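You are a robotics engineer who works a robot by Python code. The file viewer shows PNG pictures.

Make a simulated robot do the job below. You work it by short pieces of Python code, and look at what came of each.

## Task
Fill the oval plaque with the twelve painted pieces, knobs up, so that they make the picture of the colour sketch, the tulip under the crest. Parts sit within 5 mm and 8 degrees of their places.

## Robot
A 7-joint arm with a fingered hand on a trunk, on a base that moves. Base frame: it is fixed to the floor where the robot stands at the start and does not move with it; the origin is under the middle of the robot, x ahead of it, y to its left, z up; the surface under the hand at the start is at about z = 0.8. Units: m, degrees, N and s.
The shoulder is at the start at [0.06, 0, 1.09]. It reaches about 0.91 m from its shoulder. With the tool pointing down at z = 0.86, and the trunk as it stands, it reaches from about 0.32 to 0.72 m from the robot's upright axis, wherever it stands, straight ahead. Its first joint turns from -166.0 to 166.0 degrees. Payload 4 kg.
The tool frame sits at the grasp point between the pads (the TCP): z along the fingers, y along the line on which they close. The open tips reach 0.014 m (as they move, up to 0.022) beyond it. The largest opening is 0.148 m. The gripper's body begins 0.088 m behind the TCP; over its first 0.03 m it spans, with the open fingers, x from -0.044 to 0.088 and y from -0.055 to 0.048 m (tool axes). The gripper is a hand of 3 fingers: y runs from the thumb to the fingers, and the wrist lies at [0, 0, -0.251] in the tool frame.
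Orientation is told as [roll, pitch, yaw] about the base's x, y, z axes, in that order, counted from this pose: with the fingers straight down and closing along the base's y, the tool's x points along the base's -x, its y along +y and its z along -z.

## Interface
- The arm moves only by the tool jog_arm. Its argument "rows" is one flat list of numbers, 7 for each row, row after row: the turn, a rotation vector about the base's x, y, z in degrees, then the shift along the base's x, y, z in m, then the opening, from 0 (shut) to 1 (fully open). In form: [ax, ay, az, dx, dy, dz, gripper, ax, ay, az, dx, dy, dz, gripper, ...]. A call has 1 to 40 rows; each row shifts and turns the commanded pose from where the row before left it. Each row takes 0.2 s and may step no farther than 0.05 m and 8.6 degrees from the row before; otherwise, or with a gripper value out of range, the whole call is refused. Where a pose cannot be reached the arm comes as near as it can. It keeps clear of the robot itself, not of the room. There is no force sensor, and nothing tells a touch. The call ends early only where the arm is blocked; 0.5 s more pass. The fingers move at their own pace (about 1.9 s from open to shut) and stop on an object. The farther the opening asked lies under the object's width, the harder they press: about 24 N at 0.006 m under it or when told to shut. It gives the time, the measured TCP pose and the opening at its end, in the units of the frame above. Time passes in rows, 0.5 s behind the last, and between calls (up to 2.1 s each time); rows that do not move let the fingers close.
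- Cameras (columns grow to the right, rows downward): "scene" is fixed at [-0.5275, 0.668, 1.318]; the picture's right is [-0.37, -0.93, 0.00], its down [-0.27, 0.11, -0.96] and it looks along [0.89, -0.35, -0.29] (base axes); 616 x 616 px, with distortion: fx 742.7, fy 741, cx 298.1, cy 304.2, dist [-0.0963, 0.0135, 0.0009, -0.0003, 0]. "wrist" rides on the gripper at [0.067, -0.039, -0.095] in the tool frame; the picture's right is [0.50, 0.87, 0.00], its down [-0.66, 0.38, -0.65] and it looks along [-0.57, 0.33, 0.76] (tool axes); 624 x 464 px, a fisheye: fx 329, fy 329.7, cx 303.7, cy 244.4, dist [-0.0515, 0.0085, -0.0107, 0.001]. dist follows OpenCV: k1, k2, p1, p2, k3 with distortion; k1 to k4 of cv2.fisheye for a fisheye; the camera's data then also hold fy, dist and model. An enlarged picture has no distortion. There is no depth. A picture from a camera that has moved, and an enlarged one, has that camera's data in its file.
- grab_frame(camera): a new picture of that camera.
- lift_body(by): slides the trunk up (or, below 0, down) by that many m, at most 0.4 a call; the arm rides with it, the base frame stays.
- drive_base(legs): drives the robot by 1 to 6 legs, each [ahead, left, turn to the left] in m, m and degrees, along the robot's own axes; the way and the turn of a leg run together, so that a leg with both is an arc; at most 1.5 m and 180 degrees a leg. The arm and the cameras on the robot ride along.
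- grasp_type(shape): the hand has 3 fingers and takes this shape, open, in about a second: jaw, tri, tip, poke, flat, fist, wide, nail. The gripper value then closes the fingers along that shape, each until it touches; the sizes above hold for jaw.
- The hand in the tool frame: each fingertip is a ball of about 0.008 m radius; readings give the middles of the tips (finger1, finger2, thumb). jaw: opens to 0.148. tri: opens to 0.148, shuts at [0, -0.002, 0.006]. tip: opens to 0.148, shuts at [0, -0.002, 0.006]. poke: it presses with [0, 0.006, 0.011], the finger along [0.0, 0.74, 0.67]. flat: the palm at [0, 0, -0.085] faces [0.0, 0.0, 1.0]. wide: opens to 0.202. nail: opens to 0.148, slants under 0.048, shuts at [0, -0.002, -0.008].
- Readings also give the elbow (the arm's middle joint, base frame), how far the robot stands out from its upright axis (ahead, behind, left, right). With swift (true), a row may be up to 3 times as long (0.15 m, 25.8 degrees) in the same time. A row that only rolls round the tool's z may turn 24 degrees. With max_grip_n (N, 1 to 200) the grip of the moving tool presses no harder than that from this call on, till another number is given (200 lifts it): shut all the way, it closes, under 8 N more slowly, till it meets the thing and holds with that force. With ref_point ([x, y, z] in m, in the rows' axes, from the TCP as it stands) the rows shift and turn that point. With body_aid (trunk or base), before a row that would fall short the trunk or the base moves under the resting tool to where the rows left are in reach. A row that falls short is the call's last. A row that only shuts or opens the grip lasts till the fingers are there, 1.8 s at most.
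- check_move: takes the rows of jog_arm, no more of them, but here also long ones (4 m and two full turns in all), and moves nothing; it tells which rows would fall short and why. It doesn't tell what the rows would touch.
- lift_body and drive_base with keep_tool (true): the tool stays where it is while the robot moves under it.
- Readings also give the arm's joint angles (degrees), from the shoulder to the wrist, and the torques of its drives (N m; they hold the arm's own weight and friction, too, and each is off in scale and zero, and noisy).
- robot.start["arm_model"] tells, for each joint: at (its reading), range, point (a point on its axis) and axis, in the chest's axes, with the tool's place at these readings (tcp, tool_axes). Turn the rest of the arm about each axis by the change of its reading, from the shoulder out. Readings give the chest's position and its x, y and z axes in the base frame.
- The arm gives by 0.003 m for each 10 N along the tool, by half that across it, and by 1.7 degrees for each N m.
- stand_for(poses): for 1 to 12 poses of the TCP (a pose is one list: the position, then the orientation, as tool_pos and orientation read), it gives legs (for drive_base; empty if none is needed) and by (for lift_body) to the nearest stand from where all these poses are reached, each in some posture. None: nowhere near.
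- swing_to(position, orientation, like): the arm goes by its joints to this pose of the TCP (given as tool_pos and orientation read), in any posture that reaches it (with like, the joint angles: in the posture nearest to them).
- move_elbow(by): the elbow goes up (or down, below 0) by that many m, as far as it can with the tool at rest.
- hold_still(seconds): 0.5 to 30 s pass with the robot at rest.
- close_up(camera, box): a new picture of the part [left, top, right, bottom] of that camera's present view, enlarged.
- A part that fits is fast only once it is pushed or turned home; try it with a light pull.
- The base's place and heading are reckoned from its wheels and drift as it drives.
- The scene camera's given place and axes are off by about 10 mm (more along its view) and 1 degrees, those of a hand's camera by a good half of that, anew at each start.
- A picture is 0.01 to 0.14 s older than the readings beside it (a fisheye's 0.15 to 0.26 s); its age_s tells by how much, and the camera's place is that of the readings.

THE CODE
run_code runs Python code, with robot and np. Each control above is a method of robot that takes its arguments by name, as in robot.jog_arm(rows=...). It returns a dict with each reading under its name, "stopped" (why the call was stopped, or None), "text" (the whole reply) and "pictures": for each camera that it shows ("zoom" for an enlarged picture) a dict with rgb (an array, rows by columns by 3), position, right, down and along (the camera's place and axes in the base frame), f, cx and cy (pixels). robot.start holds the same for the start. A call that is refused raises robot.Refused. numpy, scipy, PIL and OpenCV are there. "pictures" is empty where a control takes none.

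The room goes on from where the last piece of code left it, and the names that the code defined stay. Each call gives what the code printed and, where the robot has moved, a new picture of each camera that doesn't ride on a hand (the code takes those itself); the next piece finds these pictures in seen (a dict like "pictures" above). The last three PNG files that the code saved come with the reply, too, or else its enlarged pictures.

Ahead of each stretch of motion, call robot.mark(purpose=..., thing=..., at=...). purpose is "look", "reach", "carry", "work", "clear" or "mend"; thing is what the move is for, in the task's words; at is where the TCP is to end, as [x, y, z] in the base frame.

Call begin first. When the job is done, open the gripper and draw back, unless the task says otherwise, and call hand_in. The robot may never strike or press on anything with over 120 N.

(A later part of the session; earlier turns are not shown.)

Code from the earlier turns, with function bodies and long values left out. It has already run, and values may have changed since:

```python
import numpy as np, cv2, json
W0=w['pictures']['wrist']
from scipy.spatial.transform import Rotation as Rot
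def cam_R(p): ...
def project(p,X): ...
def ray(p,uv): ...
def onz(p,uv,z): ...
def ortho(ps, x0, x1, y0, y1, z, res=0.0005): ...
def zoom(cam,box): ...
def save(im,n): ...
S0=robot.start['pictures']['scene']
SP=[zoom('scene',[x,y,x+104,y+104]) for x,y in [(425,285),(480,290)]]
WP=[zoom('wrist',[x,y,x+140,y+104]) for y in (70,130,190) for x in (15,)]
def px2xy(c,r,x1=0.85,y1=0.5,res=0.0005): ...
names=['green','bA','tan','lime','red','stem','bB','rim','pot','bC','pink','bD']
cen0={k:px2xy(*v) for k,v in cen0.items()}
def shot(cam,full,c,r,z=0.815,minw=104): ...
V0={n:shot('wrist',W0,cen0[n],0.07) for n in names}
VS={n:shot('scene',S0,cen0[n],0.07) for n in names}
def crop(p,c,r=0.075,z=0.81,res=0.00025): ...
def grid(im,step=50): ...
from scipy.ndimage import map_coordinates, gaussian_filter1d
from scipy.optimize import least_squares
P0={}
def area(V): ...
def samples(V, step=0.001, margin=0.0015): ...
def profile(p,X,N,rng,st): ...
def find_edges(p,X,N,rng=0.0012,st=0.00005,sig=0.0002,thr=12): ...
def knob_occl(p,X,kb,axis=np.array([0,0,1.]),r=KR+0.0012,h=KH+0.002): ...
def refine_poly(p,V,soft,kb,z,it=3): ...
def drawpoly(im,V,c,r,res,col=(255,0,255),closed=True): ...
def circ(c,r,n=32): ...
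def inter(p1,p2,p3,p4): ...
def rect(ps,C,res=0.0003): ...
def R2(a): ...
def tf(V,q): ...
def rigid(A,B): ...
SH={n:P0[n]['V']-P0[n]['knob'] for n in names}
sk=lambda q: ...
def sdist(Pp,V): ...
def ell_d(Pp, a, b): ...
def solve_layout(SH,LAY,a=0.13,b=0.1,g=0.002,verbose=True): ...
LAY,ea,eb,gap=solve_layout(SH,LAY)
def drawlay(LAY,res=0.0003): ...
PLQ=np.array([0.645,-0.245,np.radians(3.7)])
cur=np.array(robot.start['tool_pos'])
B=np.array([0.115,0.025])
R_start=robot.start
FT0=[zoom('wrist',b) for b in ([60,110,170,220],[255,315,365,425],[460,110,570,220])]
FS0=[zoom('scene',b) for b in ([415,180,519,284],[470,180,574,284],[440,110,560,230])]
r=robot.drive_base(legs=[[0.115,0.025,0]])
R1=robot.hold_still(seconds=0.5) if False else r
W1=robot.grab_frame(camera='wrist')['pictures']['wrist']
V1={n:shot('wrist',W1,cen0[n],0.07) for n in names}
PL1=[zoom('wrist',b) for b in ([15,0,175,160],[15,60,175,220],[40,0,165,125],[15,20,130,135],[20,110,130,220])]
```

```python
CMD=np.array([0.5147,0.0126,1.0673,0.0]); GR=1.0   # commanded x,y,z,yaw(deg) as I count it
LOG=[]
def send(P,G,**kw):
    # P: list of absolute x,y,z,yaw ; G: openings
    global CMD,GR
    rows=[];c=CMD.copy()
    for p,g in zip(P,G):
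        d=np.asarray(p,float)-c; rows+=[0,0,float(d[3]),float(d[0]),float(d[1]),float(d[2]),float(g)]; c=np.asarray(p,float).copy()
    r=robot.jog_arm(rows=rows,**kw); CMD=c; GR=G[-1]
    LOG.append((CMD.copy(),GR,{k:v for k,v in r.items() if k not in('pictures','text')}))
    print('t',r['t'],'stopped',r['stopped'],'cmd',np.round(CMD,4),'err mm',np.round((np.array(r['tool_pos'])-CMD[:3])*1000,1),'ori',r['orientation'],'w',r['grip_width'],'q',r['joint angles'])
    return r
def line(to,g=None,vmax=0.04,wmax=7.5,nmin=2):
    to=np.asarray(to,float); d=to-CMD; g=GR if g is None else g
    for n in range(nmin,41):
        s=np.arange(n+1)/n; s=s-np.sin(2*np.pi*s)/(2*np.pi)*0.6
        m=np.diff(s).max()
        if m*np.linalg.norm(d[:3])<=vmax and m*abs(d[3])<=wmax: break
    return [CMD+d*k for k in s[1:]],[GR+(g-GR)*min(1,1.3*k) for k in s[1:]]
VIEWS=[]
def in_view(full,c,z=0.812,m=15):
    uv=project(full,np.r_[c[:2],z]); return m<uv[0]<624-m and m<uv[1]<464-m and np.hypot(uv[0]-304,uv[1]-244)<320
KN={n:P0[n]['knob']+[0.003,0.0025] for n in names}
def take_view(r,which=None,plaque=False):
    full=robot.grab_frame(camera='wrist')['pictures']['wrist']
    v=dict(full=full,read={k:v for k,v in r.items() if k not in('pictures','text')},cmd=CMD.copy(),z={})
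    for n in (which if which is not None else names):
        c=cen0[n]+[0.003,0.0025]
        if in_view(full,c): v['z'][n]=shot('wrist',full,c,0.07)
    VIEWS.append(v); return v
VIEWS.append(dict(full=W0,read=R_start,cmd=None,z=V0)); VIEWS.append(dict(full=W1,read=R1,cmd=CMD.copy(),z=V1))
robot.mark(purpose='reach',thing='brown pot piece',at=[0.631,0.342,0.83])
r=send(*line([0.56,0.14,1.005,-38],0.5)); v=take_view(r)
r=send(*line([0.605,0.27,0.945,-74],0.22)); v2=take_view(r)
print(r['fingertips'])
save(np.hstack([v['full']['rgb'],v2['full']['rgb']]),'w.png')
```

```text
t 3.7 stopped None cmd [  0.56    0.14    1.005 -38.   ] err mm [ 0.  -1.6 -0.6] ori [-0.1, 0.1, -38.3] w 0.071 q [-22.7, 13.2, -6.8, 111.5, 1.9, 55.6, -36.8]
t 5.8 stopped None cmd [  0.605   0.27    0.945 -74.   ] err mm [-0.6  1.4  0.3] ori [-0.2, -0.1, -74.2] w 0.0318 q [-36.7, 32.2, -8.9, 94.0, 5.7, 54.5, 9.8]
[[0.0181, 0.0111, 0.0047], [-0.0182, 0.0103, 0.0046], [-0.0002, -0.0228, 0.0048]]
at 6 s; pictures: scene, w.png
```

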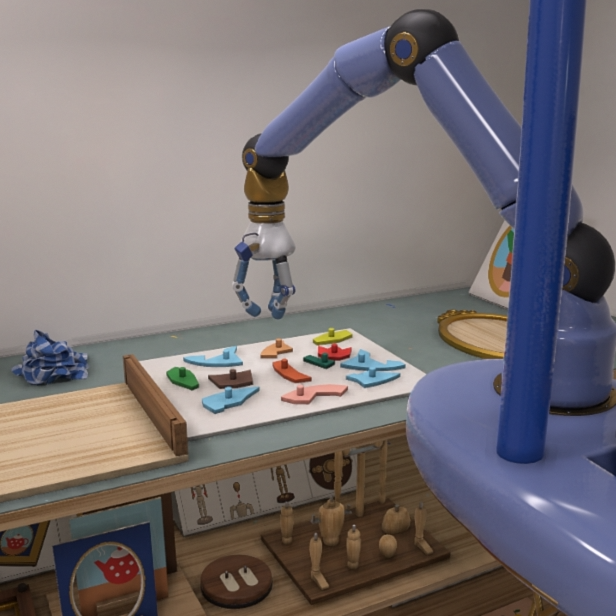

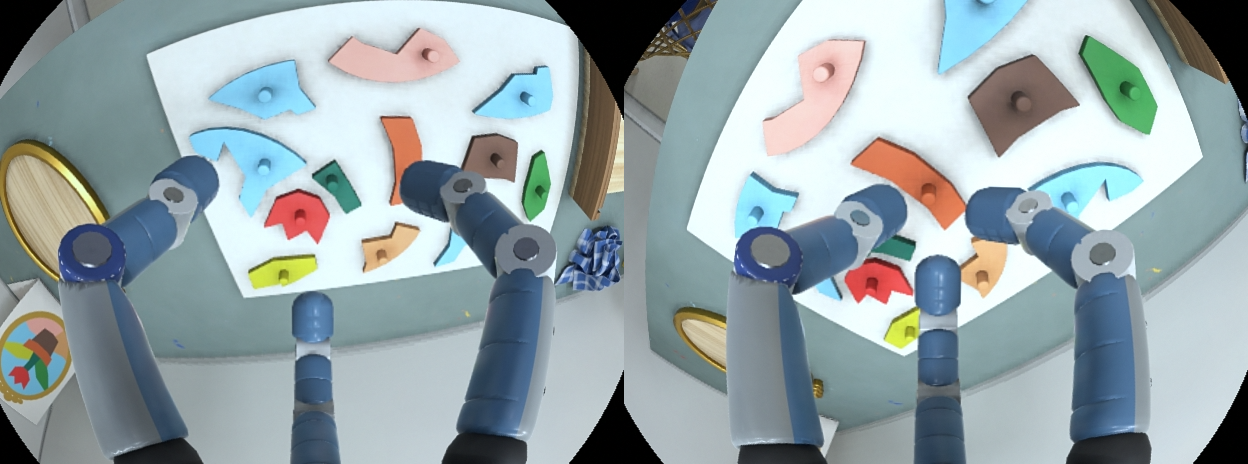

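```python
FM={1.0:[[(140,464,52),(95,255,40),(107,168,30),(115,150,30)],[(314,464,28),(312,350,22)],[(488,464,52),(538,252,38),(519,170,28),(511,155,30)]],
0.5:[[(140,464,54),(92,252,40),(172,193,30),(190,180,32)],[(314,464,28),(313,312,25)],[(488,464,52),(526,252,38),(462,186,30),(430,187,34)]],
0.22:[[(150,464,54),(143,255,42),(236,217,30),(255,210,32)],[(314,464,30),(313,278,27)],[(478,464,52),(478,256,38),(404,208,30),(370,212,32)]]}
def mkmask(pl):
    m=np.zeros((464,624),np.uint8)
    for L in pl:
        for a,b in zip(L[:-1],L[1:]):
            for t in np.linspace(0,1,40):
                q=np.array(a)*(1-t)+np.array(b)*t; cv2.circle(m,(int(q[0]),int(q[1])),int(q[2]),1,-1)
    return m
for v,g in zip(VIEWS,(1.0,1.0,0.5,0.22)): v['mask']=mkmask(FM[g])
def withpose(p,R,t):
    q=dict(p); q['right'],q['down'],q['along']=R; q['position']=np.asarray(t); return q
def masked(v,R,t,X):
    uv=np.round(project(withpose(v['full'],R,t),X)).astype(int)
    return v['mask'][np.clip(uv[...,1],0,463),np.clip(uv[...,0],0,623)]>0
def pose_of(v,mount,d=np.zeros(6)):
    # mount: shift (m) and rotation (rad) in the camera's axes ; d: per-view noise in base axes
    R=cam_R(v['full']); t=np.asarray(v['full']['position'])+R.T@mount[:3]+d[:3]
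    R=Rot.from_rotvec(mount[3:]).as_matrix().T@R@Rot.from_rotvec(d[3:]).as_matrix().T
    return R,t
def coarse(v,p,R,t,V,kb,z,rng=0.012,angs=(0,),res=0.0004,show=None):
    p=withpose(p,R,t); c=(V.min(0)+V.max(0))/2; r=np.abs(V-c).max()+rng+0.008; n=int(2*r/res); r=n*res/2
    xs=c[0]+r-np.arange(n)*res; ys=c[1]+r-np.arange(n)*res
    X=np.stack([*np.meshgrid(xs,ys,indexing='ij'),np.full((n,n),z)],-1)
    uv=project(p,X).astype(np.float32); h,w=p['rgb'].shape[:2]
    ok=(uv[...,0]>0)&(uv[...,0]<w-1)&(uv[...,1]>0)&(uv[...,1]<h-1)&~masked(v,R,t,X)
    im=cv2.remap(p['rgb'],uv[...,0],uv[...,1],cv2.INTER_LINEAR).astype(np.float32)
    def rast(U):
        m=np.zeros((n,n),np.uint8); q=np.stack([(c[1]+r-U[:,1])/res,(c[0]+r-U[:,0])/res],-1); cv2.fillPoly(m,[np.round(q*16).astype(np.int32)],1,8,4); return m
    k=lambda s:cv2.getStructuringElement(cv2.MORPH_ELLIPSE,(2*s+1,2*s+1))
    ins=(cv2.erode(rast(V),k(8))>0)&ok
    if ins.sum()<100: return None
    ct=np.median(im[ins],0); D=np.clip((np.linalg.norm(im-ct,axis=2)/(np.linalg.norm(ct)+40)-0.05)/0.15,0,1)-0.5; D[~ok]=0
    m=int(rng/res); best=None
    for a in angs:
        M=rast((V-kb)@R2(np.radians(a)).T+kb); T=(cv2.dilate(M,k(4))-M).astype(np.float32)-(M-cv2.erode(M,k(4))).astype(np.float32)
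        S=cv2.matchTemplate(D.astype(np.float32),T[m:n-m,m:n-m],cv2.TM_CCORR)/np.abs(T).sum()*2
        i,j=np.unravel_index(S.argmax(),S.shape)
        if best is None or S[i,j]>best[0]: best=(S[i,j],np.array([-(i-m)*res,-(j-m)*res]),a)
    return best
TH=0.007; KH=0.0155
def measure(v,p,R,t,V,kb,z,rng,step=0.001,others=()):
    p=withpose(p,R,t); E,T,X,N=samples(V,step,0.0015); X3=np.c_[X,np.full(len(X),z)]; N3=np.c_[N,np.zeros(len(N))]
    s,g,ok=find_edges(p,X3,N3,rng=rng)
    ok&=~masked(v,R,t,X3)&~knob_occl(p,X3,np.r_[kb,z],h=KH+0.001)
    for o in others: ok&=~knob_occl(p,X3,np.r_[o,z],h=KH+0.001)
    w=TH*((t[:2]-X)*N).sum(1)/(t[2]-z); ok&=~((w>-0.0001)&(w<0.0009))
    d=(X3+N3*s[:,None]-t)@R.T; d/=np.linalg.norm(d,axis=1,keepdims=True)
    return E[ok],d[ok],(w>0)[ok]
def edge_res(R,t,A,B,d):
    n=np.cross(A-t,B-t); n/=np.linalg.norm(n,axis=1,keepdims=True); return ((d@R)*n).sum(1)
WV={n:P0[n]['V']+[0.003,0.0025] for n in names}; ZT=0.81
INIT={}
for i,v in enumerate(VIEWS):
    R,t=pose_of(v,np.zeros(6)); out=[]
    for n,p in v['z'].items():
        b=coarse(v,p,R,t,WV[n],KN[n],ZT,angs=(-1,0,1))
        if b is not None:
            out.append(f"{n}:{b[0]:.2f}{np.round(b[1]*1000,1)}{b[2]}")
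            if b[0]>0.3: INIT[i,n]=b
    print(i,' '.join(out))
```

```text
0 green:0.68[-3.2 -2.8]0 bA:0.73[-2.8 -2. ]0 tan:0.66[-3.2 -2.4]0 lime:0.70[-3.2 -2.4]0 red:0.74[-3.2 -2.4]0 stem:0.72[-3.2 -2.8]0 bB:0.83[-2.8 -2.4]0 rim:0.69[-3.6 -2.4]1 pot:0.73[-3.2 -2.8]1 bC:0.78[-2.8 -2.4]0 pink:0.72[-2.8 -2.4]0 bD:0.80[-2.8 -2.4]0
1 green:0.81[0.  1.6]0 bA:0.79[0.8 1.2]0 tan:0.80[0.8 0.8]0 lime:0.87[ 0.8 -0.4]0 red:0.88[0. 0.]0 stem:0.79[0. 0.]0 bB:0.84[-0.4 -0.4]0 rim:0.77[-0.4  0.4]0 pot:0.86[-0.4  1.2]0 bC:0.57[-0.8  1.6]0 pink:0.70[-0.8  0.4]0 bD:0.82[-0.8 -0.4]0
2 green:0.62[ 6.  -0.8]0 bA:0.28[ 7.2 -2.4]0 tan:0.88[ 6.  -3.6]0 lime:0.85[ 5.2 -5.6]0 red:0.87[ 4.  -4.8]0 stem:0.79[ 4.  -4.4]0 bB:0.71[ 3.2 -5.2]0 rim:0.59[ 4. -4.]0 pot:0.56[ 4.8 -2.4]0 bC:0.71[ 4.  -1.2]0 pink:0.64[ 3.2 -3.6]0 bD:0.77[ 2.4 -5.2]0
3 green:0.69[ 7.2 -8.4]0 bA:0.43[ 8.4 -9.2]-1 tan:0.58[  7.6 -12. ]0 lime:0.24[  6.4 -12. ]-1 red:0.29[  4.8 -12. ]-1 stem:0.31[  5.6 -12. ]-1 bB:0.08[  6.8 -12. ]-1 rim:0.65[  4.4 -12. ]0 pot:0.66[  5.6 -10.4]0 pink:0.67[  2.8 -12. ]0 bD:0.25[  2. -12.]-1
at 6 s; pictures: none, as the robot has not moved
```

```python
from scipy.sparse import lil_matrix
MOUNT=np.zeros(6); DV=np.zeros((len(VIEWS),6))
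def run_ba(OBS,views,free_shapes=True):
    global MOUNT,ZT,WV,DV
    nv=len(views); offs={}; k=7+6*nv
    for n in names: offs[n]=k; k+=2*len(WV[n])
    x0=np.r_[MOUNT,ZT,DV[:nv].ravel(),np.concatenate([WV[n].ravel() for n in names])]
    sd=np.tile([0.0006]*3+[np.radians(0.12)]*3,(nv,1)); sd[0,[0,1]]=0.006; sd[0,5]=np.radians(0.5)
    Vx0=x0[7+6*nv:].copy()
    def res(x):
        r=[]; P=[pose_of(v,x[:6],x[7+6*i:13+6*i]) for i,v in enumerate(views)]
        for (i,n),(E,d,_) in OBS.items():
            V=x[offs[n]:offs[n]+2*len(WV[n])].reshape(-1,2); V3=np.c_[V,np.full(len(V),x[6])]
            e=edge_res(*P[i],V3[E],V3[(E+1)%len(V)],d)/0.0004
            r.append(np.sign(e)*np.sqrt(2*np.log1p(e*e/2))*0.3)
        r+= [x[:3]/0.005,x[3:6]/np.radians(0.6),[(x[6]-0.81)/0.02],(x[7:7+6*nv].reshape(nv,6)/sd).ravel(),(x[7+6*nv:]-Vx0)/0.01]
        return np.concatenate(r)
    s=least_squares(res,x0,x_scale=1e-3,max_nfev=25); x=s.x
    MOUNT=x[:6]; ZT=x[6]; DV[:nv]=x[7:7+6*nv].reshape(nv,6)
    for n in names: WV[n]=x[offs[n]:offs[n]+2*len(WV[n])].reshape(-1,2)
    cov=np.sqrt(np.diag(np.linalg.inv(s.jac.T@s.jac)))
    m=sum(len(o[0]) for o in OBS.values())
    print('n',m,'rms',np.sqrt(np.mean(s.fun[:m]**2))/0.3,'mount mm',np.round(MOUNT[:3]*1000,2),'deg',np.round(np.degrees(MOUNT[3:]),3),'ZT',round(ZT,4),'sd',np.round(cov[:7]*1000,2))
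    for i in range(nv): print('  ',np.round(DV[i,:3]*1000,2),np.round(np.degrees(DV[i,3:]),3))
def upd_knobs():
    for n in names: KN[n]=rigid(SH[n],WV[n])[:2]
OBS={}
for (i,n),b in INIT.items():
    if b[0]<0.55 or np.abs(b[1]).max()>0.0115: continue
    R,t=pose_of(VIEWS[i],MOUNT); V=(WV[n]-KN[n])@R2(np.radians(b[2])).T+KN[n]+b[1]
    OBS[i,n]=measure(VIEWS[i],VIEWS[i]['z'][n],R,t,V,KN[n]+b[1],ZT,0.001,step=0.002)
run_ba(OBS,VIEWS); upd_knobs()
def remeasure(views,rng,step=0.0015):
    O={}
    for i,v in enumerate(views):
        R,t=pose_of(v,MOUNT,DV[i])
        for n,p in v['z'].items():
            o=measure(v,p,R,t,WV[n],KN[n],ZT,rng,step=step,others=[KN[m] for m in names if m!=n and np.linalg.norm(KN[m]-KN[n])<0.08])
            if len(o[0])>10: O[i,n]=o
    return O
for rng in (0.001,0.0006):
    OBS=remeasure(VIEWS,rng); run_ba(OBS,VIEWS); upd_knobs()
```

```text
n 3663 rms 0.5476259974397638 mount mm [ 2.9  -5.14 -4.45] deg [-0.27  -0.523  0.469] ZT 0.813 sd [1.26 3.29 3.76 1.59 3.1  3.38 4.96]
   [2.42 2.82 0.56] [ 0.084 -0.143 -0.106]
   [0.83 0.48 0.03] [ 0.017 -0.113 -0.209]
   [ 0.42 -0.39 -0.22] [-0.018  0.014  0.072]
   [-0.88  1.34 -0.37] [0.216 0.14  0.115]
n 5913 rms 0.6130291529214217 mount mm [ 2.49 -4.63 -3.83] deg [-0.233 -0.644  0.511] ZT 0.814 sd [1.2  3.27 3.75 1.13 2.89 3.23 4.95]
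   [2.14 3.18 0.69] [ 0.117 -0.088 -0.133]
   [0.37 0.42 0.06] [ 0.054 -0.031 -0.221]
   [ 0.22 -0.62 -0.07] [-0.017  0.05   0.047]
   [-0.4   0.96 -0.68] [0.043 0.145 0.149]
n 5910 rms 0.5689375108952748 mount mm [ 1.44 -3.99 -3.12] deg [-0.222 -0.59   0.439] ZT 0.815 sd [1.2  3.27 3.75 1.13 2.89 3.24 4.95]
   [2.4  3.03 0.56] [ 0.122 -0.082 -0.131]
   [ 0.18  0.36 -0.06] [ 0.056 -0.018 -0.216]
   [ 0.11 -0.55 -0.02] [-0.023  0.053  0.046]
   [-0.24  0.65 -0.49] [0.025 0.142 0.148]
at 6 s; pictures: none, as the robot has not moved
```

```python
SV=dict(full=S0,z=VS,mask=np.zeros((464,624),np.uint8))
SD=np.zeros(6)
def fit_scene():
    global SD
    R,t=pose_of(SV,np.zeros(6),SD); O={}
    for n in names:
        b=coarse(SV,VS[n],R,t,WV[n],KN[n],ZT,rng=0.04 if not SD.any() else 0.005,angs=(-2,-1,0,1,2),res=0.0006)
        if b is None: continue
        print(n,round(b[0],2),np.round(b[1]*1000,1),b[2],end='; ')
        if b[0]>0.5:
            V=(WV[n]-KN[n])@R2(np.radians(b[2])).T+KN[n]+b[1]; O[n]=measure(SV,VS[n],R,t,V,KN[n]+b[1],ZT,0.0012)
    print()
    for it in range(3):
        def res(x):
            R,t=pose_of(SV,np.zeros(6),x); r=[]
            for n,(E,d,_) in O.items():
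                V3=np.c_[WV[n],np.full(len(WV[n]),ZT)]; e=edge_res(R,t,V3[E],V3[(E+1)%len(V3)],d)/0.00015; r.append(np.sign(e)*np.sqrt(2*np.log1p(e*e/2))*0.3)
            return np.r_[np.concatenate(r),x[:3]/0.012,x[3:]/0.02]
        s=least_squares(res,SD,x_scale=1e-3); SD=s.x; R,t=pose_of(SV,np.zeros(6),SD)
        print(np.round(SD[:3]*1000,1),np.round(np.degrees(SD[3:]),3),np.sqrt(np.mean(s.fun**2))/0.3,np.round(np.sqrt(np.diag(np.linalg.inv(s.jac.T@s.jac)))*1000,2))
        O={n:measure(SV,VS[n],R,t,WV[n],KN[n],ZT,0.001,others=[KN[m] for m in names if m!=n]) for n in names}
# start from the offsets of the knob bases seen in the scene top view
sk0=dict(green=(188,299),bA=(385,184),tan=(616,136),lime=(864,95),red=(797,274),stem=(722,352),bB=(851,405),rim=(558,356),pot=(351,387),bC=(290,538),pink=(521,607),bD=(822,550))
uvk=project(S0,np.array([np.r_[px2xy(*sk0[n]),0.81] for n in names]))
def res(x):
    R,t=pose_of(SV,np.zeros(6),x); return np.r_[(project(withpose(S0,R,t),np.array([np.r_[KN[n],ZT] for n in names]))-uvk).ravel()/0.3,x[:3]/0.012,x[3:]/0.02]
SD=least_squares(res,np.zeros(6),x_scale=1e-3).x; print(SD)
fit_scene()
def tips_base(r):
    Rt=Rot.from_euler('xyz',r['orientation'],degrees=True).as_matrix()@np.diag([-1,1,-1.])
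    return np.array(r['tool_pos'])+np.array(r['fingertips'])@Rt.T
def drawball(im,p,c,rad,col=(255,255,0)):
    d=c-p['position']; d/=np.linalg.norm(d); a=np.cross(d,[0.1,0.2,1]); a/=np.linalg.norm(a); b=np.cross(d,a)
    th=np.linspace(0,2*np.pi,40); q=project(p,c+rad*(np.cos(th)[:,None]*a+np.sin(th)[:,None]*b))
    cv2.polylines(im,[np.round(q*16).astype(np.int32)],True,col,1,cv2.LINE_AA,4)
Rs,ts=pose_of(SV,np.zeros(6),SD)
FS3=zoom('scene',[215,250,319,354]); p=withpose(FS3,Rs,ts); im=p['rgb'].copy()
for c in tips_base(r): drawball(im,p,c,0.008)
FT3=zoom('wrist',[220,150,410,340]); p=withpose(FT3,*pose_of(VIEWS[3],MOUNT)); im2=p['rgb'].copy()
for c in tips_base(r): drawball(im2,p,c,0.008)
save(cv2.resize(im,None,fx=1.5,fy=1.5),'a.png'); save(cv2.resize(im2,None,fx=1.5,fy=1.5),'b.png')
```

```text
[ 0.01195031  0.02392006 -0.0056163   0.00542722  0.00028576 -0.0213783 ]
green 0.73 [0.  1.2] 1; bA 0.82 [0.  1.2] 0; tan 0.76 [0.  1.2] 1; lime 0.71 [0.  0.6] 0; red 0.65 [-0.6  1.2] 0; stem 0.69 [-0.6  0.6] 0; bB 0.82 [0.  0.6] 0; rim 0.75 [-0.6  0.6] 0; pot 0.76 [-0.6  0.6] 1; bC 0.76 [0.  0.6] 1; pink 0.82 [0.  0.6] 0; bD 0.82 [-0.6  0. ] 0; 
[16.1 25.7 -7.5] [ 0.239  0.01  -1.37 ] 0.718496944475731 [0.44 0.52 0.44 0.24 0.25 0.4 ]
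[16.2 25.8 -7.5] [ 0.236  0.011 -1.378] 0.7007897838121977 [0.43 0.51 0.44 0.24 0.25 0.39]
[16.2 25.9 -7.6] [ 0.235  0.011 -1.379] 0.7018574318667258 [0.43 0.51 0.44 0.24 0.25 0.39]
at 6 s; pictures: a.png, b.png
```

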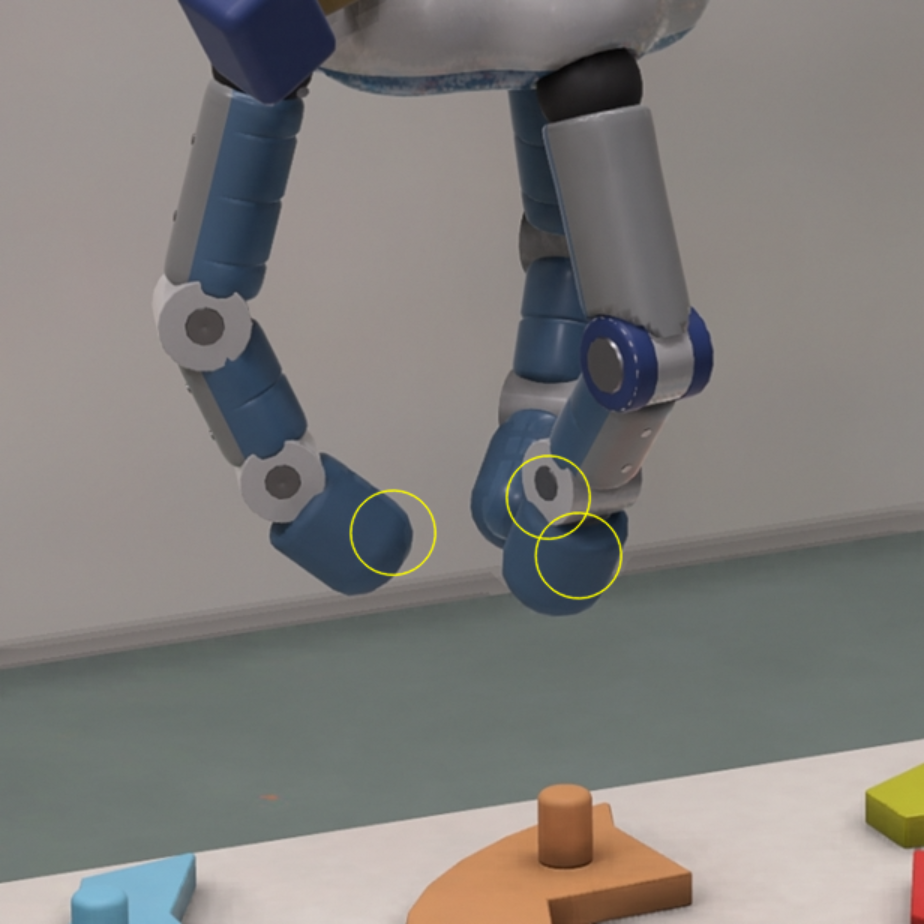

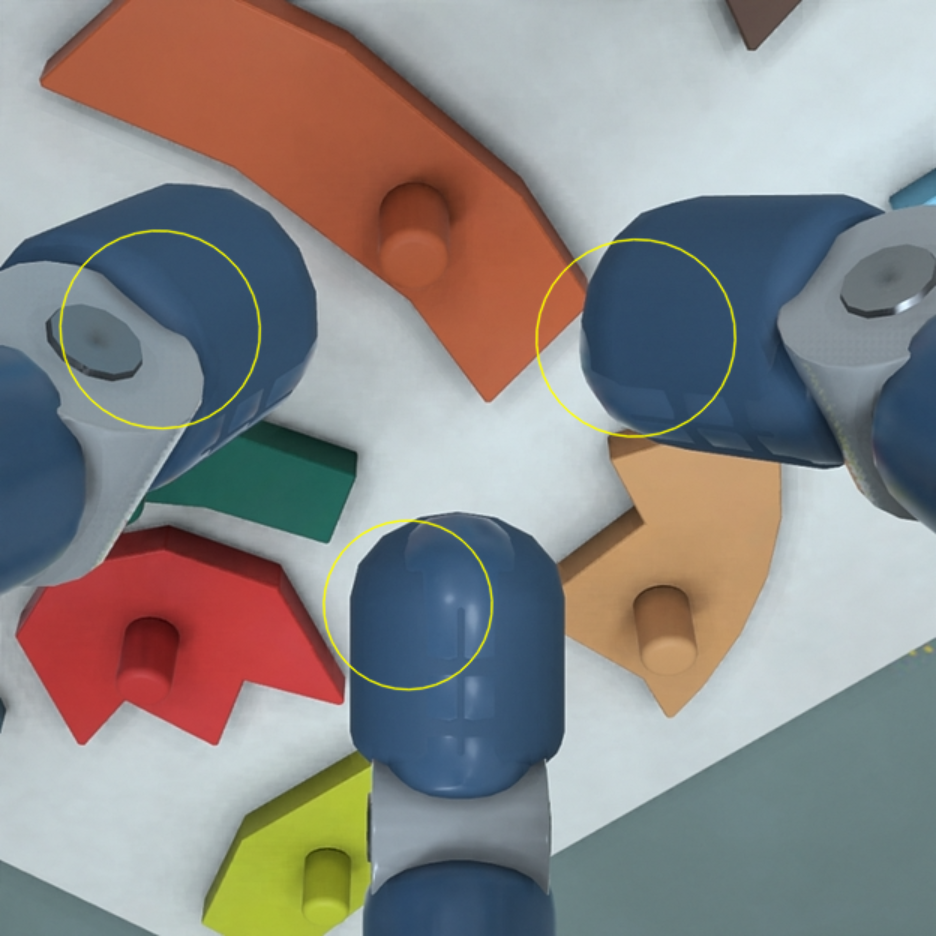

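```python
CT0=np.array([0.067,-0.039,-0.095])
def toolR(r): return Rot.from_euler('xyz',r['orientation'],degrees=True).as_matrix()@np.diag([-1,1,-1.])
# nominal mount, averaged over the readings
Ms=[];ts_=[]
for v in VIEWS:
    Rt=toolR(v['read']); Ms.append(cam_R(v['full'])@Rt); ts_.append(Rt.T@(v['full']['position']-np.array(v['read']['tool_pos'])))
print(np.round(ts_,4)); print(np.round(np.mean(Ms,0),4))
az=np.radians(-30); el=np.arcsin(0.7562)
al=np.array([-np.cos(el)*np.cos(az),-np.cos(el)*np.sin(az),np.sin(el)]); rt=np.array([0.5,np.sqrt(3)/2,0]); RC0=np.array([rt,np.cross(al,rt),al]); print(np.round(RC0,4))
def camtool(mount): return Rot.from_rotvec(mount[3:]).as_matrix().T@RC0, CT0+RC0.T@mount[:3]
def camrays(p,uv): return ray(p,np.array(uv,float))@cam_R(p).T
sil=[] # (kind,state,finger,rays,reading)
f15=lambda L:(np.array(L)+0.5)/1.5-0.5
r3=VIEWS[3]['read']
sil+=[('w',1,2,camrays(FT3,f15([(90,215),(165,184),(232,188),(272,213),(300,250),(317,292),(316,340),(305,378),(285,402),(220,448)])),r3),
('w',1,0,camrays(FT3,f15([(800,195),(715,195),(665,201),(628,224),(600,262),(582,310),(581,350),(592,388),(615,420),(660,440),(760,456)])),r3),
('w',1,1,camrays(FT3,f15([(351,700),(351,592),(360,560),(385,527),(420,514),(458,512),(495,517),(530,535),(555,565),(565,600),(565,700)])),r3),
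('w',0,2,camrays(FT0[0],[(255,260),(290,228),(330,208),(370,202),(415,209),(460,238),(490,275),(508,315)]),R_start),
('w',0,1,camrays(FT0[1],np.array([(853,230),(855,165),(866,128),(890,100),(915,86),(940,82),(965,87),(997,103),(1018,135),(1027,175),(1031,230)])-[624,0]),R_start),
('w',0,0,camrays(FT0[2],np.array([(1348,345),(1355,310),(1390,273),(1430,247),(1470,237),(1522,245),(1545,260),(1580,292)])-[1248,0]),R_start),
('s',1,0,camrays(FS3,f15([(295,557),(335,587),(355,594),(378,590),(398,572),(411,545),(411,525),(403,503),(385,485),(350,462)])),r3),
('s',1,2,camrays(FS3,f15([(503,560),(507,585),(528,607),(558,615),(585,608),(605,590),(620,556)])),r3)]
UF=np.array([[np.sqrt(3)/2,0.5,0],[-np.sqrt(3)/2,0.5,0],[0,-1,0]])
def capsdf(X,tip,u,phi,fp):
    a=np.cos(phi)*np.array([0,0,1.])-np.sin(phi)*u; w=np.cross(a,np.cross(u,a)); w/=np.linalg.norm(w); s=np.cross(a,w)
    rho,rho2,cr,e,off=fp; q=X-tip; h=q@a-e; rr=np.hypot((q@w-off),(q@s)*rho/rho2)
    d1=rr-(rho-cr); d2=np.maximum(h+cr,-0.022-h+cr)
    return np.minimum(np.maximum(d1,d2),0)+np.hypot(np.maximum(d1,0),np.maximum(d2,0))-cr
def sil_res(mount,fp,phis,soff):
    out=[]
    for kind,st,fi,d,rd in sil:
        tip=np.array(rd['fingertips'][fi])
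        if kind=='w': R,t=camtool(mount); D=d@R
        else:
            Rt=toolR(rd); t=Rt.T@(ts-np.array(rd['tool_pos'])-soff); D=d@Rs@Rt
        tt=np.linalg.norm(tip-t)+np.linspace(-0.03,0.03,241)
        out.append(capsdf(t+D[:,None]*tt[None,:,None],tip,UF[fi],phis[st],fp).min(1))
    return np.concatenate(out)
def res(x): return np.r_[sil_res(x[:6],x[6:11],x[11:13],x[13:16])/0.0003,x[:3]/0.005,(x[3:6]-MOUNT[3:])/np.radians(0.15),x[13:16]/0.01,x[10]/0.001]
s=least_squares(res,np.r_[np.zeros(3),MOUNT[3:],0.01,0.01,0.006,0.008,0,-0.15,0.9,0,0,0],x_scale=np.r_[[1e-3]*11,.05,.05,[1e-3]*3]); x=s.x
print('mount',np.round(x[:3]*1000,2),np.round(np.degrees(x[3:6]),2),'cap',np.round(x[6:11]*1000,2),'phi',np.degrees(x[11:13]),'soff',x[13:]*1000,np.sqrt(np.mean(s.fun**2)))
print(np.round(np.sqrt(np.diag(np.linalg.inv(s.jac.T@s.jac)))*1000,2)); XF=x.copy(); print(camtool(x[:6])[1])
```

```text
[[ 0.0669 -0.0389 -0.0935]
 [ 0.0668 -0.0375 -0.0938]
 [ 0.0683 -0.0369 -0.0947]
 [ 0.0676 -0.039  -0.0947]]
[[ 0.5002  0.8659  0.001 ]
 [-0.6543  0.3788 -0.6546]
 [-0.5671  0.3268  0.756 ]]
[[ 0.5     0.866   0.    ]
 [-0.6549  0.3781 -0.6543]
 [-0.5667  0.3272  0.7562]]
mount [-2.62 -5.79 -3.4 ] [-0.4  -0.67  0.16] cap [10.4  10.53  8.15  8.71  2.59] phi [-10.54724284  51.39557965] soff [ 7.33236937  2.36200366 -0.50085524] 1.3489807612165137
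[ 0.3   0.29  0.46  1.61  2.03  1.23  0.11  0.12  0.3   0.22  0.31 54.03
 37.42  6.65  2.49  2.16]
[ 0.07141172 -0.04457025 -0.09378038]
at 6 s; pictures: none, as the robot has not moved
```

```python
Jf=s.jac; # marginal prior on the mount from the fingertips (without its own priors)
m_=sum(len(q[3]) for q in sil); Hf=Jf[:m_].T@Jf[:m_]/1.8+np.diag(np.r_[np.zeros(6),np.zeros(4),1e6,0,0,[1e4]*3])+1e-6*np.eye(16)
Hm=Hf[:6,:6]-Hf[:6,6:]@np.linalg.solve(Hf[6:,6:],Hf[6:,:6]); w_,U_=np.linalg.eigh(Hm); LM=(U_*np.sqrt(np.maximum(w_,0))).T; MF=XF[:6].copy()
def gn(fun,x0,nrob,it=6,h=1e-6):
    x=x0.copy()
    for k in range(it):
        r=fun(x); w=np.ones(len(r)); w[:nrob]=0.3/np.sqrt(1+r[:nrob]**2/1.0)
        J=np.empty((len(r),len(x)))
        for j in range(len(x)):
            y=x.copy(); y[j]+=h; J[:,j]=(fun(y)-r)/h
        Jw=J*w[:,None]; H=Jw.T@Jw; dx=np.linalg.solve(H,-Jw.T@(r*w)); x+=dx
        if np.abs(dx).max()<2e-6: break
    return x,np.linalg.inv(H),fun(x)
def run_ba(OBS,views):
    global MOUNT,ZT,WV,DV
    nv=len(views); offs={}; k=7+6*nv
    for n in names: offs[n]=k; k+=2*len(WV[n])
    x0=np.r_[MOUNT,ZT,DV[:nv].ravel(),np.concatenate([WV[n].ravel() for n in names])]
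    sd=np.tile([0.0006]*3+[np.radians(0.12)]*3,(nv,1)); sd[0,[0,1]]=0.006; sd[0,5]=np.radians(0.5)
    Vx0=x0[7+6*nv:].copy()
    def res(x):
        r=[]; P=[pose_of(v,x[:6],x[7+6*i:13+6*i]) for i,v in enumerate(views)]
        for (i,n),(E,d,_) in OBS.items():
            V=x[offs[n]:offs[n]+2*len(WV[n])].reshape(-1,2); V3=np.c_[V,np.full(len(V),x[6])]
            r.append(edge_res(*P[i],V3[E],V3[(E+1)%len(V)],d)/0.0004)
        dV=(x[7+6*nv:]-Vx0).reshape(-1,2); dV=dV-dV.mean(0)
        r+= [x[:3]/0.006,x[3:6]/np.radians(0.6),LM@(x[:6]-MF),(x[7:7+6*nv].reshape(nv,6)/sd).ravel(),dV.ravel()/0.004]
        return np.concatenate(r)
    m=sum(len(o[0]) for o in OBS.values()); x,C,r=gn(res,x0,m)
    MOUNT=x[:6]; ZT=x[6]; DV[:nv]=x[7:7+6*nv].reshape(nv,6)
    for n in names: WV[n]=x[offs[n]:offs[n]+2*len(WV[n])].reshape(-1,2)
    print('n',m,'mad',np.median(np.abs(r[:m])),'mount mm',np.round(MOUNT[:3]*1000,2),'deg',np.round(np.degrees(MOUNT[3:]),3),'ZT',round(ZT,4),'sd',np.round(np.sqrt(np.diag(C))[:7]*1000,2))
    for i in range(nv): print('  ',np.round(DV[i,:3]*1000,2),np.round(np.degrees(DV[i,3:]),3))
run_ba(OBS,VIEWS); upd_knobs()
OBS=remeasure(VIEWS,0.0006); run_ba(OBS,VIEWS); upd_knobs()
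SD=least_squares(lambda x:np.r_[(project(withpose(S0,*pose_of(SV,np.zeros(6),x)),np.array([np.r_[KN[n],ZT] for n in names]))-uvk).ravel()/0.3,x[:3]/0.012,x[3:]/0.02],SD,x_scale=1e-3).x
fit_scene(); Rs,ts=pose_of(SV,np.zeros(6),SD)
p=withpose(FS3,Rs,ts); im=p['rgb'].copy()
for c in tips_base(r3): drawball(im,p,c,0.008)
p=withpose(FT3,*pose_of(VIEWS[3],MOUNT)); im2=p['rgb'].copy()
for c in tips_base(r3): drawball(im2,p,c,0.008)
save(np.hstack([im,im2[:616]]),'a.png')
s2=least_squares(lambda y:np.r_[sil_res(MOUNT,XF[6:11],XF[11:13],y)/0.0003,y[:2]/0.001],np.zeros(3),x_scale=1e-3); print('scene offset of the hand',s2.x*1000)
print({n:np.round(KN[n],4) for n in names})
```

```text
n 5910 mad 0.31523031112111466 mount mm [-3.13 -5.21 -2.86] deg [-0.222 -0.454  0.234] ZT 0.8141 sd [0.2  0.24 0.52 1.04 1.25 1.03 0.63]
   [0.74 2.65 0.62] [ 0.142 -0.046 -0.073]
   [-1.45  0.5   0.04] [ 0.082  0.048 -0.146]
   [ 0.31 -0.14 -0.01] [-0.005  0.071  0.102]
   [ 1.13 -0.39 -0.65] [0.034 0.098 0.204]
n 5877 mad 0.3097230705022269 mount mm [-3.23 -5.2  -2.85] deg [-0.223 -0.416  0.203] ZT 0.8142 sd [0.2  0.24 0.52 1.04 1.25 1.03 0.63]
   [1.01 2.46 0.6 ] [ 0.135 -0.05  -0.04 ]
   [-1.27  0.49  0.03] [ 0.072  0.041 -0.115]
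   [ 0.31 -0.13 -0.01] [-0.017  0.072  0.132]
   [ 0.95 -0.39 -0.62] [0.026 0.109 0.236]
green 0.74 [0.  1.2] 1; bA 0.82 [0.  1.2] 0; tan 0.76 [0.  1.2] 1; lime 0.71 [-0.6  0.6] 0; red 0.63 [-0.6  0.6] 0; stem 0.69 [-0.6  0.6] 0; bB 0.82 [0.  0.6] 0; rim 0.74 [-0.6  0.6] 0; pot 0.77 [-0.6  1.2] -1; bC 0.8 [0.  0.6] 0; pink 0.81 [0.  0.6] 0; bD 0.79 [-0.6  0.6] 0; 
[12.6 14.8 -9. ] [ 0.227  0.011 -1.009] 0.7011991600333033 [0.43 0.52 0.44 0.24 0.25 0.4 ]
[12.7 14.9 -9. ] [ 0.225  0.012 -1.013] 0.6906231689633223 [0.43 0.52 0.44 0.24 0.25 0.4 ]
[12.7 14.9 -9. ] [ 0.224  0.012 -1.013] 0.6888302612288966 [0.43 0.52 0.44 0.24 0.25 0.4 ]
scene offset of the hand [0.4098898  0.60793778 0.12868894]
{'green': array([0.673 , 0.4101]), 'bA': array([0.7262, 0.3136]), 'tan': array([0.7473, 0.2012]), 'lime': array([0.7631, 0.082 ]), 'red': array([0.6776, 0.1153]), 'stem': array([0.6395, 0.1519]), 'bB': array([0.6139, 0.0901]), 'rim': array([0.6407, 0.2314]), 'pot': array([0.6286, 0.3313]), 'bC': array([0.5563, 0.3633]), 'pink': array([0.5187, 0.2514]), 'bD': array([0.5431, 0.1047])}
at 6 s; pictures: a.png
```

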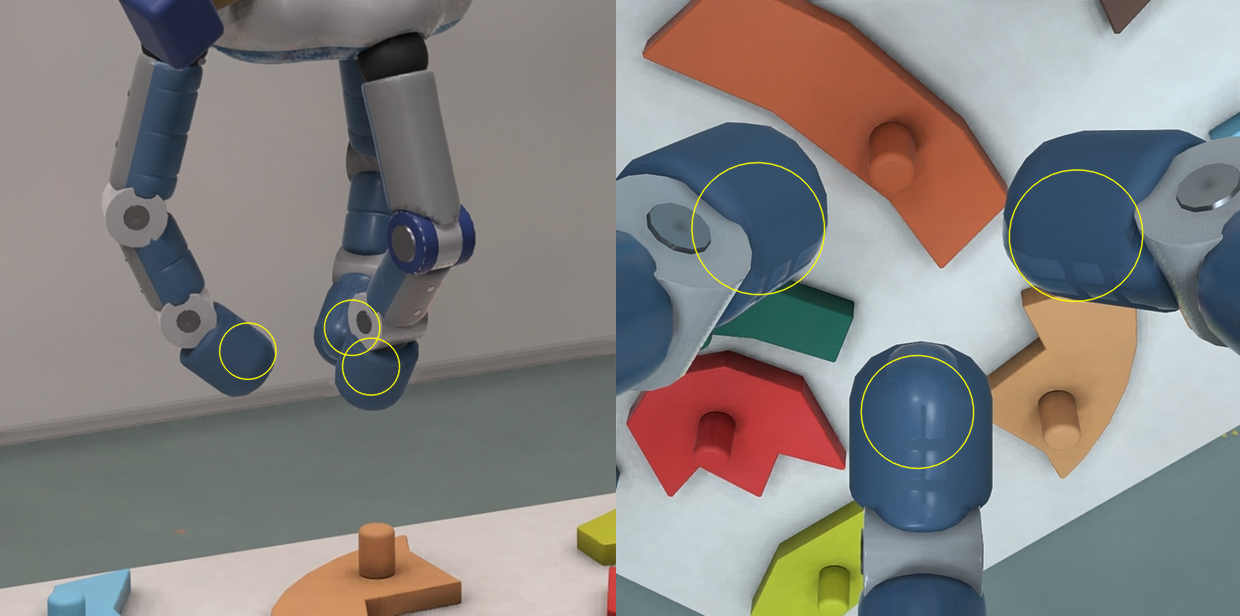

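```python
SH={n:(WV[n]-KN[n]) for n in names}   # piece frame = base axes at the start, origin at the knob
LAY,ea,eb,gap=solve_layout(SH,LAY,ea,eb,gap)
# plaque: x,y,yaw,a,b,zf,zr,flare
PQ=np.array([0.652,-0.249,np.radians(3.7),0.131,0.101,0.806,0.813,0.0])
def plq_pts(PQ,th,top):
    a=PQ[3]+PQ[7]*top; b=PQ[4]+PQ[7]*top
    X=tf(np.stack([a*np.cos(th),b*np.sin(th)],-1),PQ); N=np.stack([b*np.cos(th),a*np.sin(th)],-1)@R2(PQ[2]).T; N/=np.linalg.norm(N,axis=1,keepdims=True)
    return np.c_[X,np.where(top,PQ[6],PQ[5])],np.c_[N,np.zeros(len(th))]
def plq_meas(v,ps,R,t,rng,PQ,n=360,usemask=True):
    th=np.linspace(0,2*np.pi,n,endpoint=False); X,N=plq_pts(PQ,th,np.zeros(n)); w=((t-X)*N).sum(1)/(t[2]-X[:,2]); top=w>0
    X,N=plq_pts(PQ,th,top*1.0); out=[]
    for p in ps:
        p=withpose(p,R,t); s,pr,ok=profile(p,X,N,rng,0.0001)
        f=pr[...,2]/(pr[...,0]+pr[...,1]+10)*2      # wood about 0.8, gold about 0.3
        g=-gaussian_filter1d(f,2.5,axis=1,order=1,mode='nearest'); j=g.argmax(1); k=np.arange(n)
        fi=f[k,np.clip(j-8,0,None)]; fo=f[k,np.clip(j+8,None,len(s)-1)]; ri=pr[k,np.clip(j-8,0,None)]
        ok&=(fi>0.55)&(fi<0.95)&(fo<0.5)&(j>1)&(j<len(s)-2)&(np.abs(w)>0.08)&(ri[:,0]>ri[:,2])
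        if usemask: ok&=~masked(v,R,t,X)
        d=(X+N*s[j][:,None]-t)@R.T; d/=np.linalg.norm(d,axis=1,keepdims=True); out.append((th[ok],top[ok]*1.0,d[ok]))
    return [np.concatenate(q) for q in zip(*out)]
def plq_res(R,t,PQ,o):
    th,top,d=o; D=d@R; z=np.where(top,PQ[6],PQ[5]); L=(z-t[2])/D[:,2]; X=t+D*L[:,None]
    q=(X[:,:2]-PQ[:2])@R2(PQ[2]); e=ell_d(q,PQ[3]+PQ[7]*top,PQ[4]+PQ[7]*top)
    _,N=plq_pts(PQ,th,top); Tn=np.cross([0,0,1.],N); n=np.cross(Tn,D); n/=np.linalg.norm(n,axis=1,keepdims=True)
    return e*np.abs((n*N).sum(1))/L
PV=[(VIEWS[0],WP,pose_of(VIEWS[0],MOUNT,DV[0]),True),(VIEWS[1],PL1[1:],pose_of(VIEWS[1],MOUNT,DV[1]),True),(SV,SP,(Rs,ts),False)]
for rng in (0.012,0.005,0.002,0.0015):
    PO=[plq_meas(v,ps,*P,rng,PQ,usemask=um) for v,ps,P,um in PV]
    def res(x): return np.r_[np.concatenate([plq_res(P[0],P[1]+(np.r_[x[8:10],0] if i==2 else 0),x[:8],o)/[0.0005,0.0005,0.0002][i] for i,((v,ps,P,um),o) in enumerate(zip(PV,PO))]),x[7]/0.001,x[8:]/0.001,(x[5]-0.806)/0.005]
    m=sum(len(o[0]) for o in PO); x,C,rr=gn(res,np.r_[PQ,0,0],m,it=15); PQ=x[:8]
    print([len(o[0]) for o in PO],np.round(x,4),round(np.degrees(PQ[2]),2),np.median(np.abs(rr[:m])))
print(np.round(np.sqrt(np.diag(C))*1000,2))
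R,t=PV[1][2]; im=ortho([withpose(p,R,t) for p in PL1[1:]],PQ[0]-0.18,PQ[0]+0.18,PQ[1]-0.18,PQ[1]+0.18,PQ[5],0.0003)
th=np.linspace(0,2*np.pi,200); drawpoly(im,plq_pts(PQ,th,np.zeros(200))[0],PQ[:2],0.18,0.0003); drawpoly(im,tf(np.array([[-0.17,0],[0.18,0]]),PQ),PQ[:2],0.18,0.0003); save(im,'a.png')
# thickness: bottom edges of the side faces that look at the camera
for i,(v,P) in enumerate([(SV,(Rs,ts))]+[(VIEWS[k],pose_of(VIEWS[k],MOUNT,DV[k])) for k in range(4)]):
    hs=[]
    for n,p in v['z'].items():
        R,t=P; p=withpose(p,R,t); E,T,X,N=samples(WV[n],0.002,0.003); w=((t[:2]-X)*N).sum(1)/(t[2]-ZT); k=w>0.5
        if k.sum()==0: continue
        X3=np.c_[X,np.full(len(X),ZT-0.007)][k]; s,g,ok=find_edges(p,X3,np.tile([0,0,-1.],(len(X3),1)),rng=0.003); hs+=list(0.007+s[ok])
    print('thickness',i,len(hs),np.round(np.percentile(hs,[25,50,75])*1000,2))
```

```text
a,b,g 0.12884765321058037 0.09905878270513738 0.0013921564507796789 rms 0.13740623476389432 1.4226000286611171
[415, 765, 256] [ 6.453e-01 -2.502e-01  6.240e-02  1.301e-01  1.002e-01  8.043e-01
  8.113e-01  0.000e+00 -1.000e-04  2.000e-04] 3.58 0.36240839143723946
[430, 793, 271] [ 6.453e-01 -2.502e-01  6.220e-02  1.301e-01  1.003e-01  8.043e-01
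  8.113e-01 -1.000e-04 -1.000e-04  3.000e-04] 3.56 0.3645587480110012
[431, 801, 279] [ 6.453e-01 -2.502e-01  6.190e-02  1.302e-01  1.003e-01  8.042e-01
  8.113e-01 -0.000e+00 -2.000e-04  3.000e-04] 3.55 0.3830975652870634
[434, 800, 284] [ 6.453e-01 -2.502e-01  6.190e-02  1.302e-01  1.003e-01  8.042e-01
  8.114e-01 -0.000e+00 -2.000e-04  3.000e-04] 3.54 0.371509441319657
[0.2  0.18 2.48 0.21 0.18 0.34 0.28 0.19 0.49 0.39]
thickness 0 496 [7.3  7.5  7.65]
thickness 1 430 [7.4  7.55 7.7 ]
thickness 2 328 [7.35 7.55 7.7 ]
thickness 3 191 [7.25 7.5  7.65]
thickness 4 136 [7.15 7.45 7.55]
at 6 s; pictures: a.png
```

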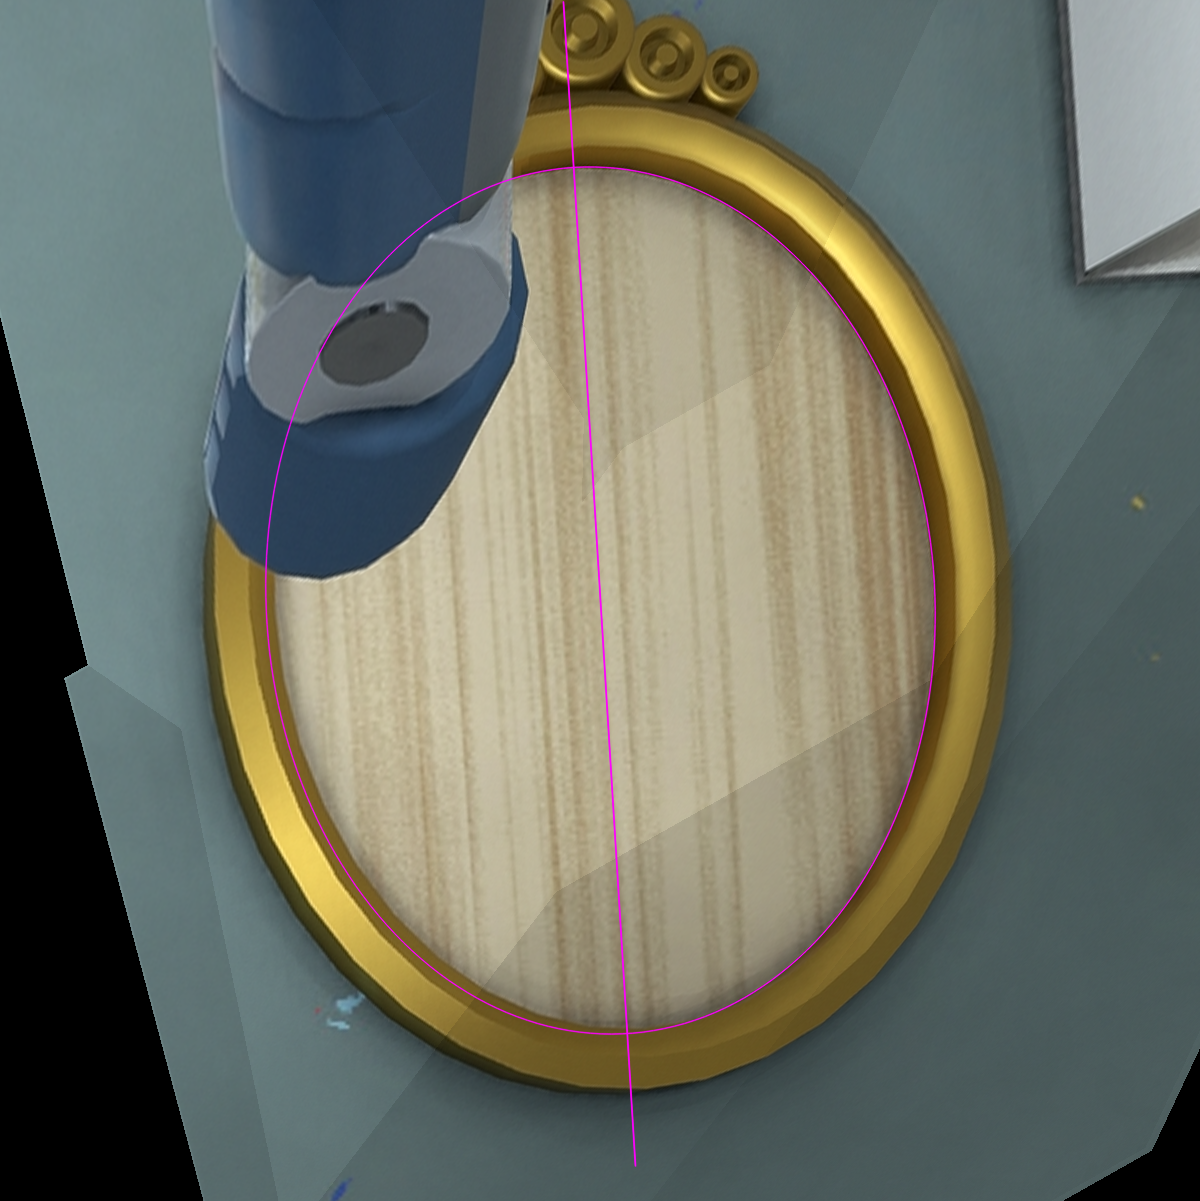

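```python
TH=0.0076; KR=0.006; KH=0.016
r=send(*line([KN['pot'][0],KN['pot'][1],0.860,-100],0.17,vmax=0.03)); v=take_view(r)
print(r['fingertips'])
def drawknob(im,p,kb,z,col=(255,255,0)):
    for h in (0,KH):
        q=project(p,np.c_[circ(kb,KR),np.full(32,z+h)]); cv2.polylines(im,[np.round(q*16).astype(np.int32)],True,col,1,cv2.LINE_AA,4)
def draw3(im,p,X,col=(255,0,255)): cv2.polylines(im,[np.round(project(p,X)*16).astype(np.int32)],True,col,1,cv2.LINE_AA,4)
def scene_at(c,w=104):
    uv=project(withpose(S0,Rs,ts),np.array(c)); x,y=np.round(uv-w/2); return withpose(zoom('scene',[x,y,x+w,y+w]),Rs,ts)
p=scene_at([*KN['pot'],0.84]); im=p['rgb'].copy()
for c in tips_base(r): drawball(im,p,c,0.008)
for n in ('pot','green','bA','bC'): drawknob(im,p,KN[n],ZT)
save(cv2.resize(im,None,fx=1.6,fy=1.6),'a.png')
p=withpose(zoom('wrist',[190,60,430,300]),*pose_of(v,MOUNT)); im=p['rgb'].copy(); drawknob(im,p,KN['pot'],ZT); draw3(im,p,np.c_[WV['pot'],np.full(len(WV['pot']),ZT)])
save(cv2.resize(im,None,fx=1.6,fy=1.6),'b.png'); save(v['full']['rgb'],'w.png')
```

```text
t 7.4 stopped None cmd [   0.6286    0.3313    0.86   -100.    ] err mm [-1.6  0.1  1. ] ori [-0.2, 0.1, -100.0] w 0.0257 q [-42.5, 48.1, -12.6, 82.5, 12.3, 50.9, 36.1]
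[[0.0178, 0.0104, 0.006], [-0.0173, 0.0103, 0.0055], [0.0006, -0.0212, 0.0057]]
at 7 s; pictures: scene, a.png, b.png, w.png
```

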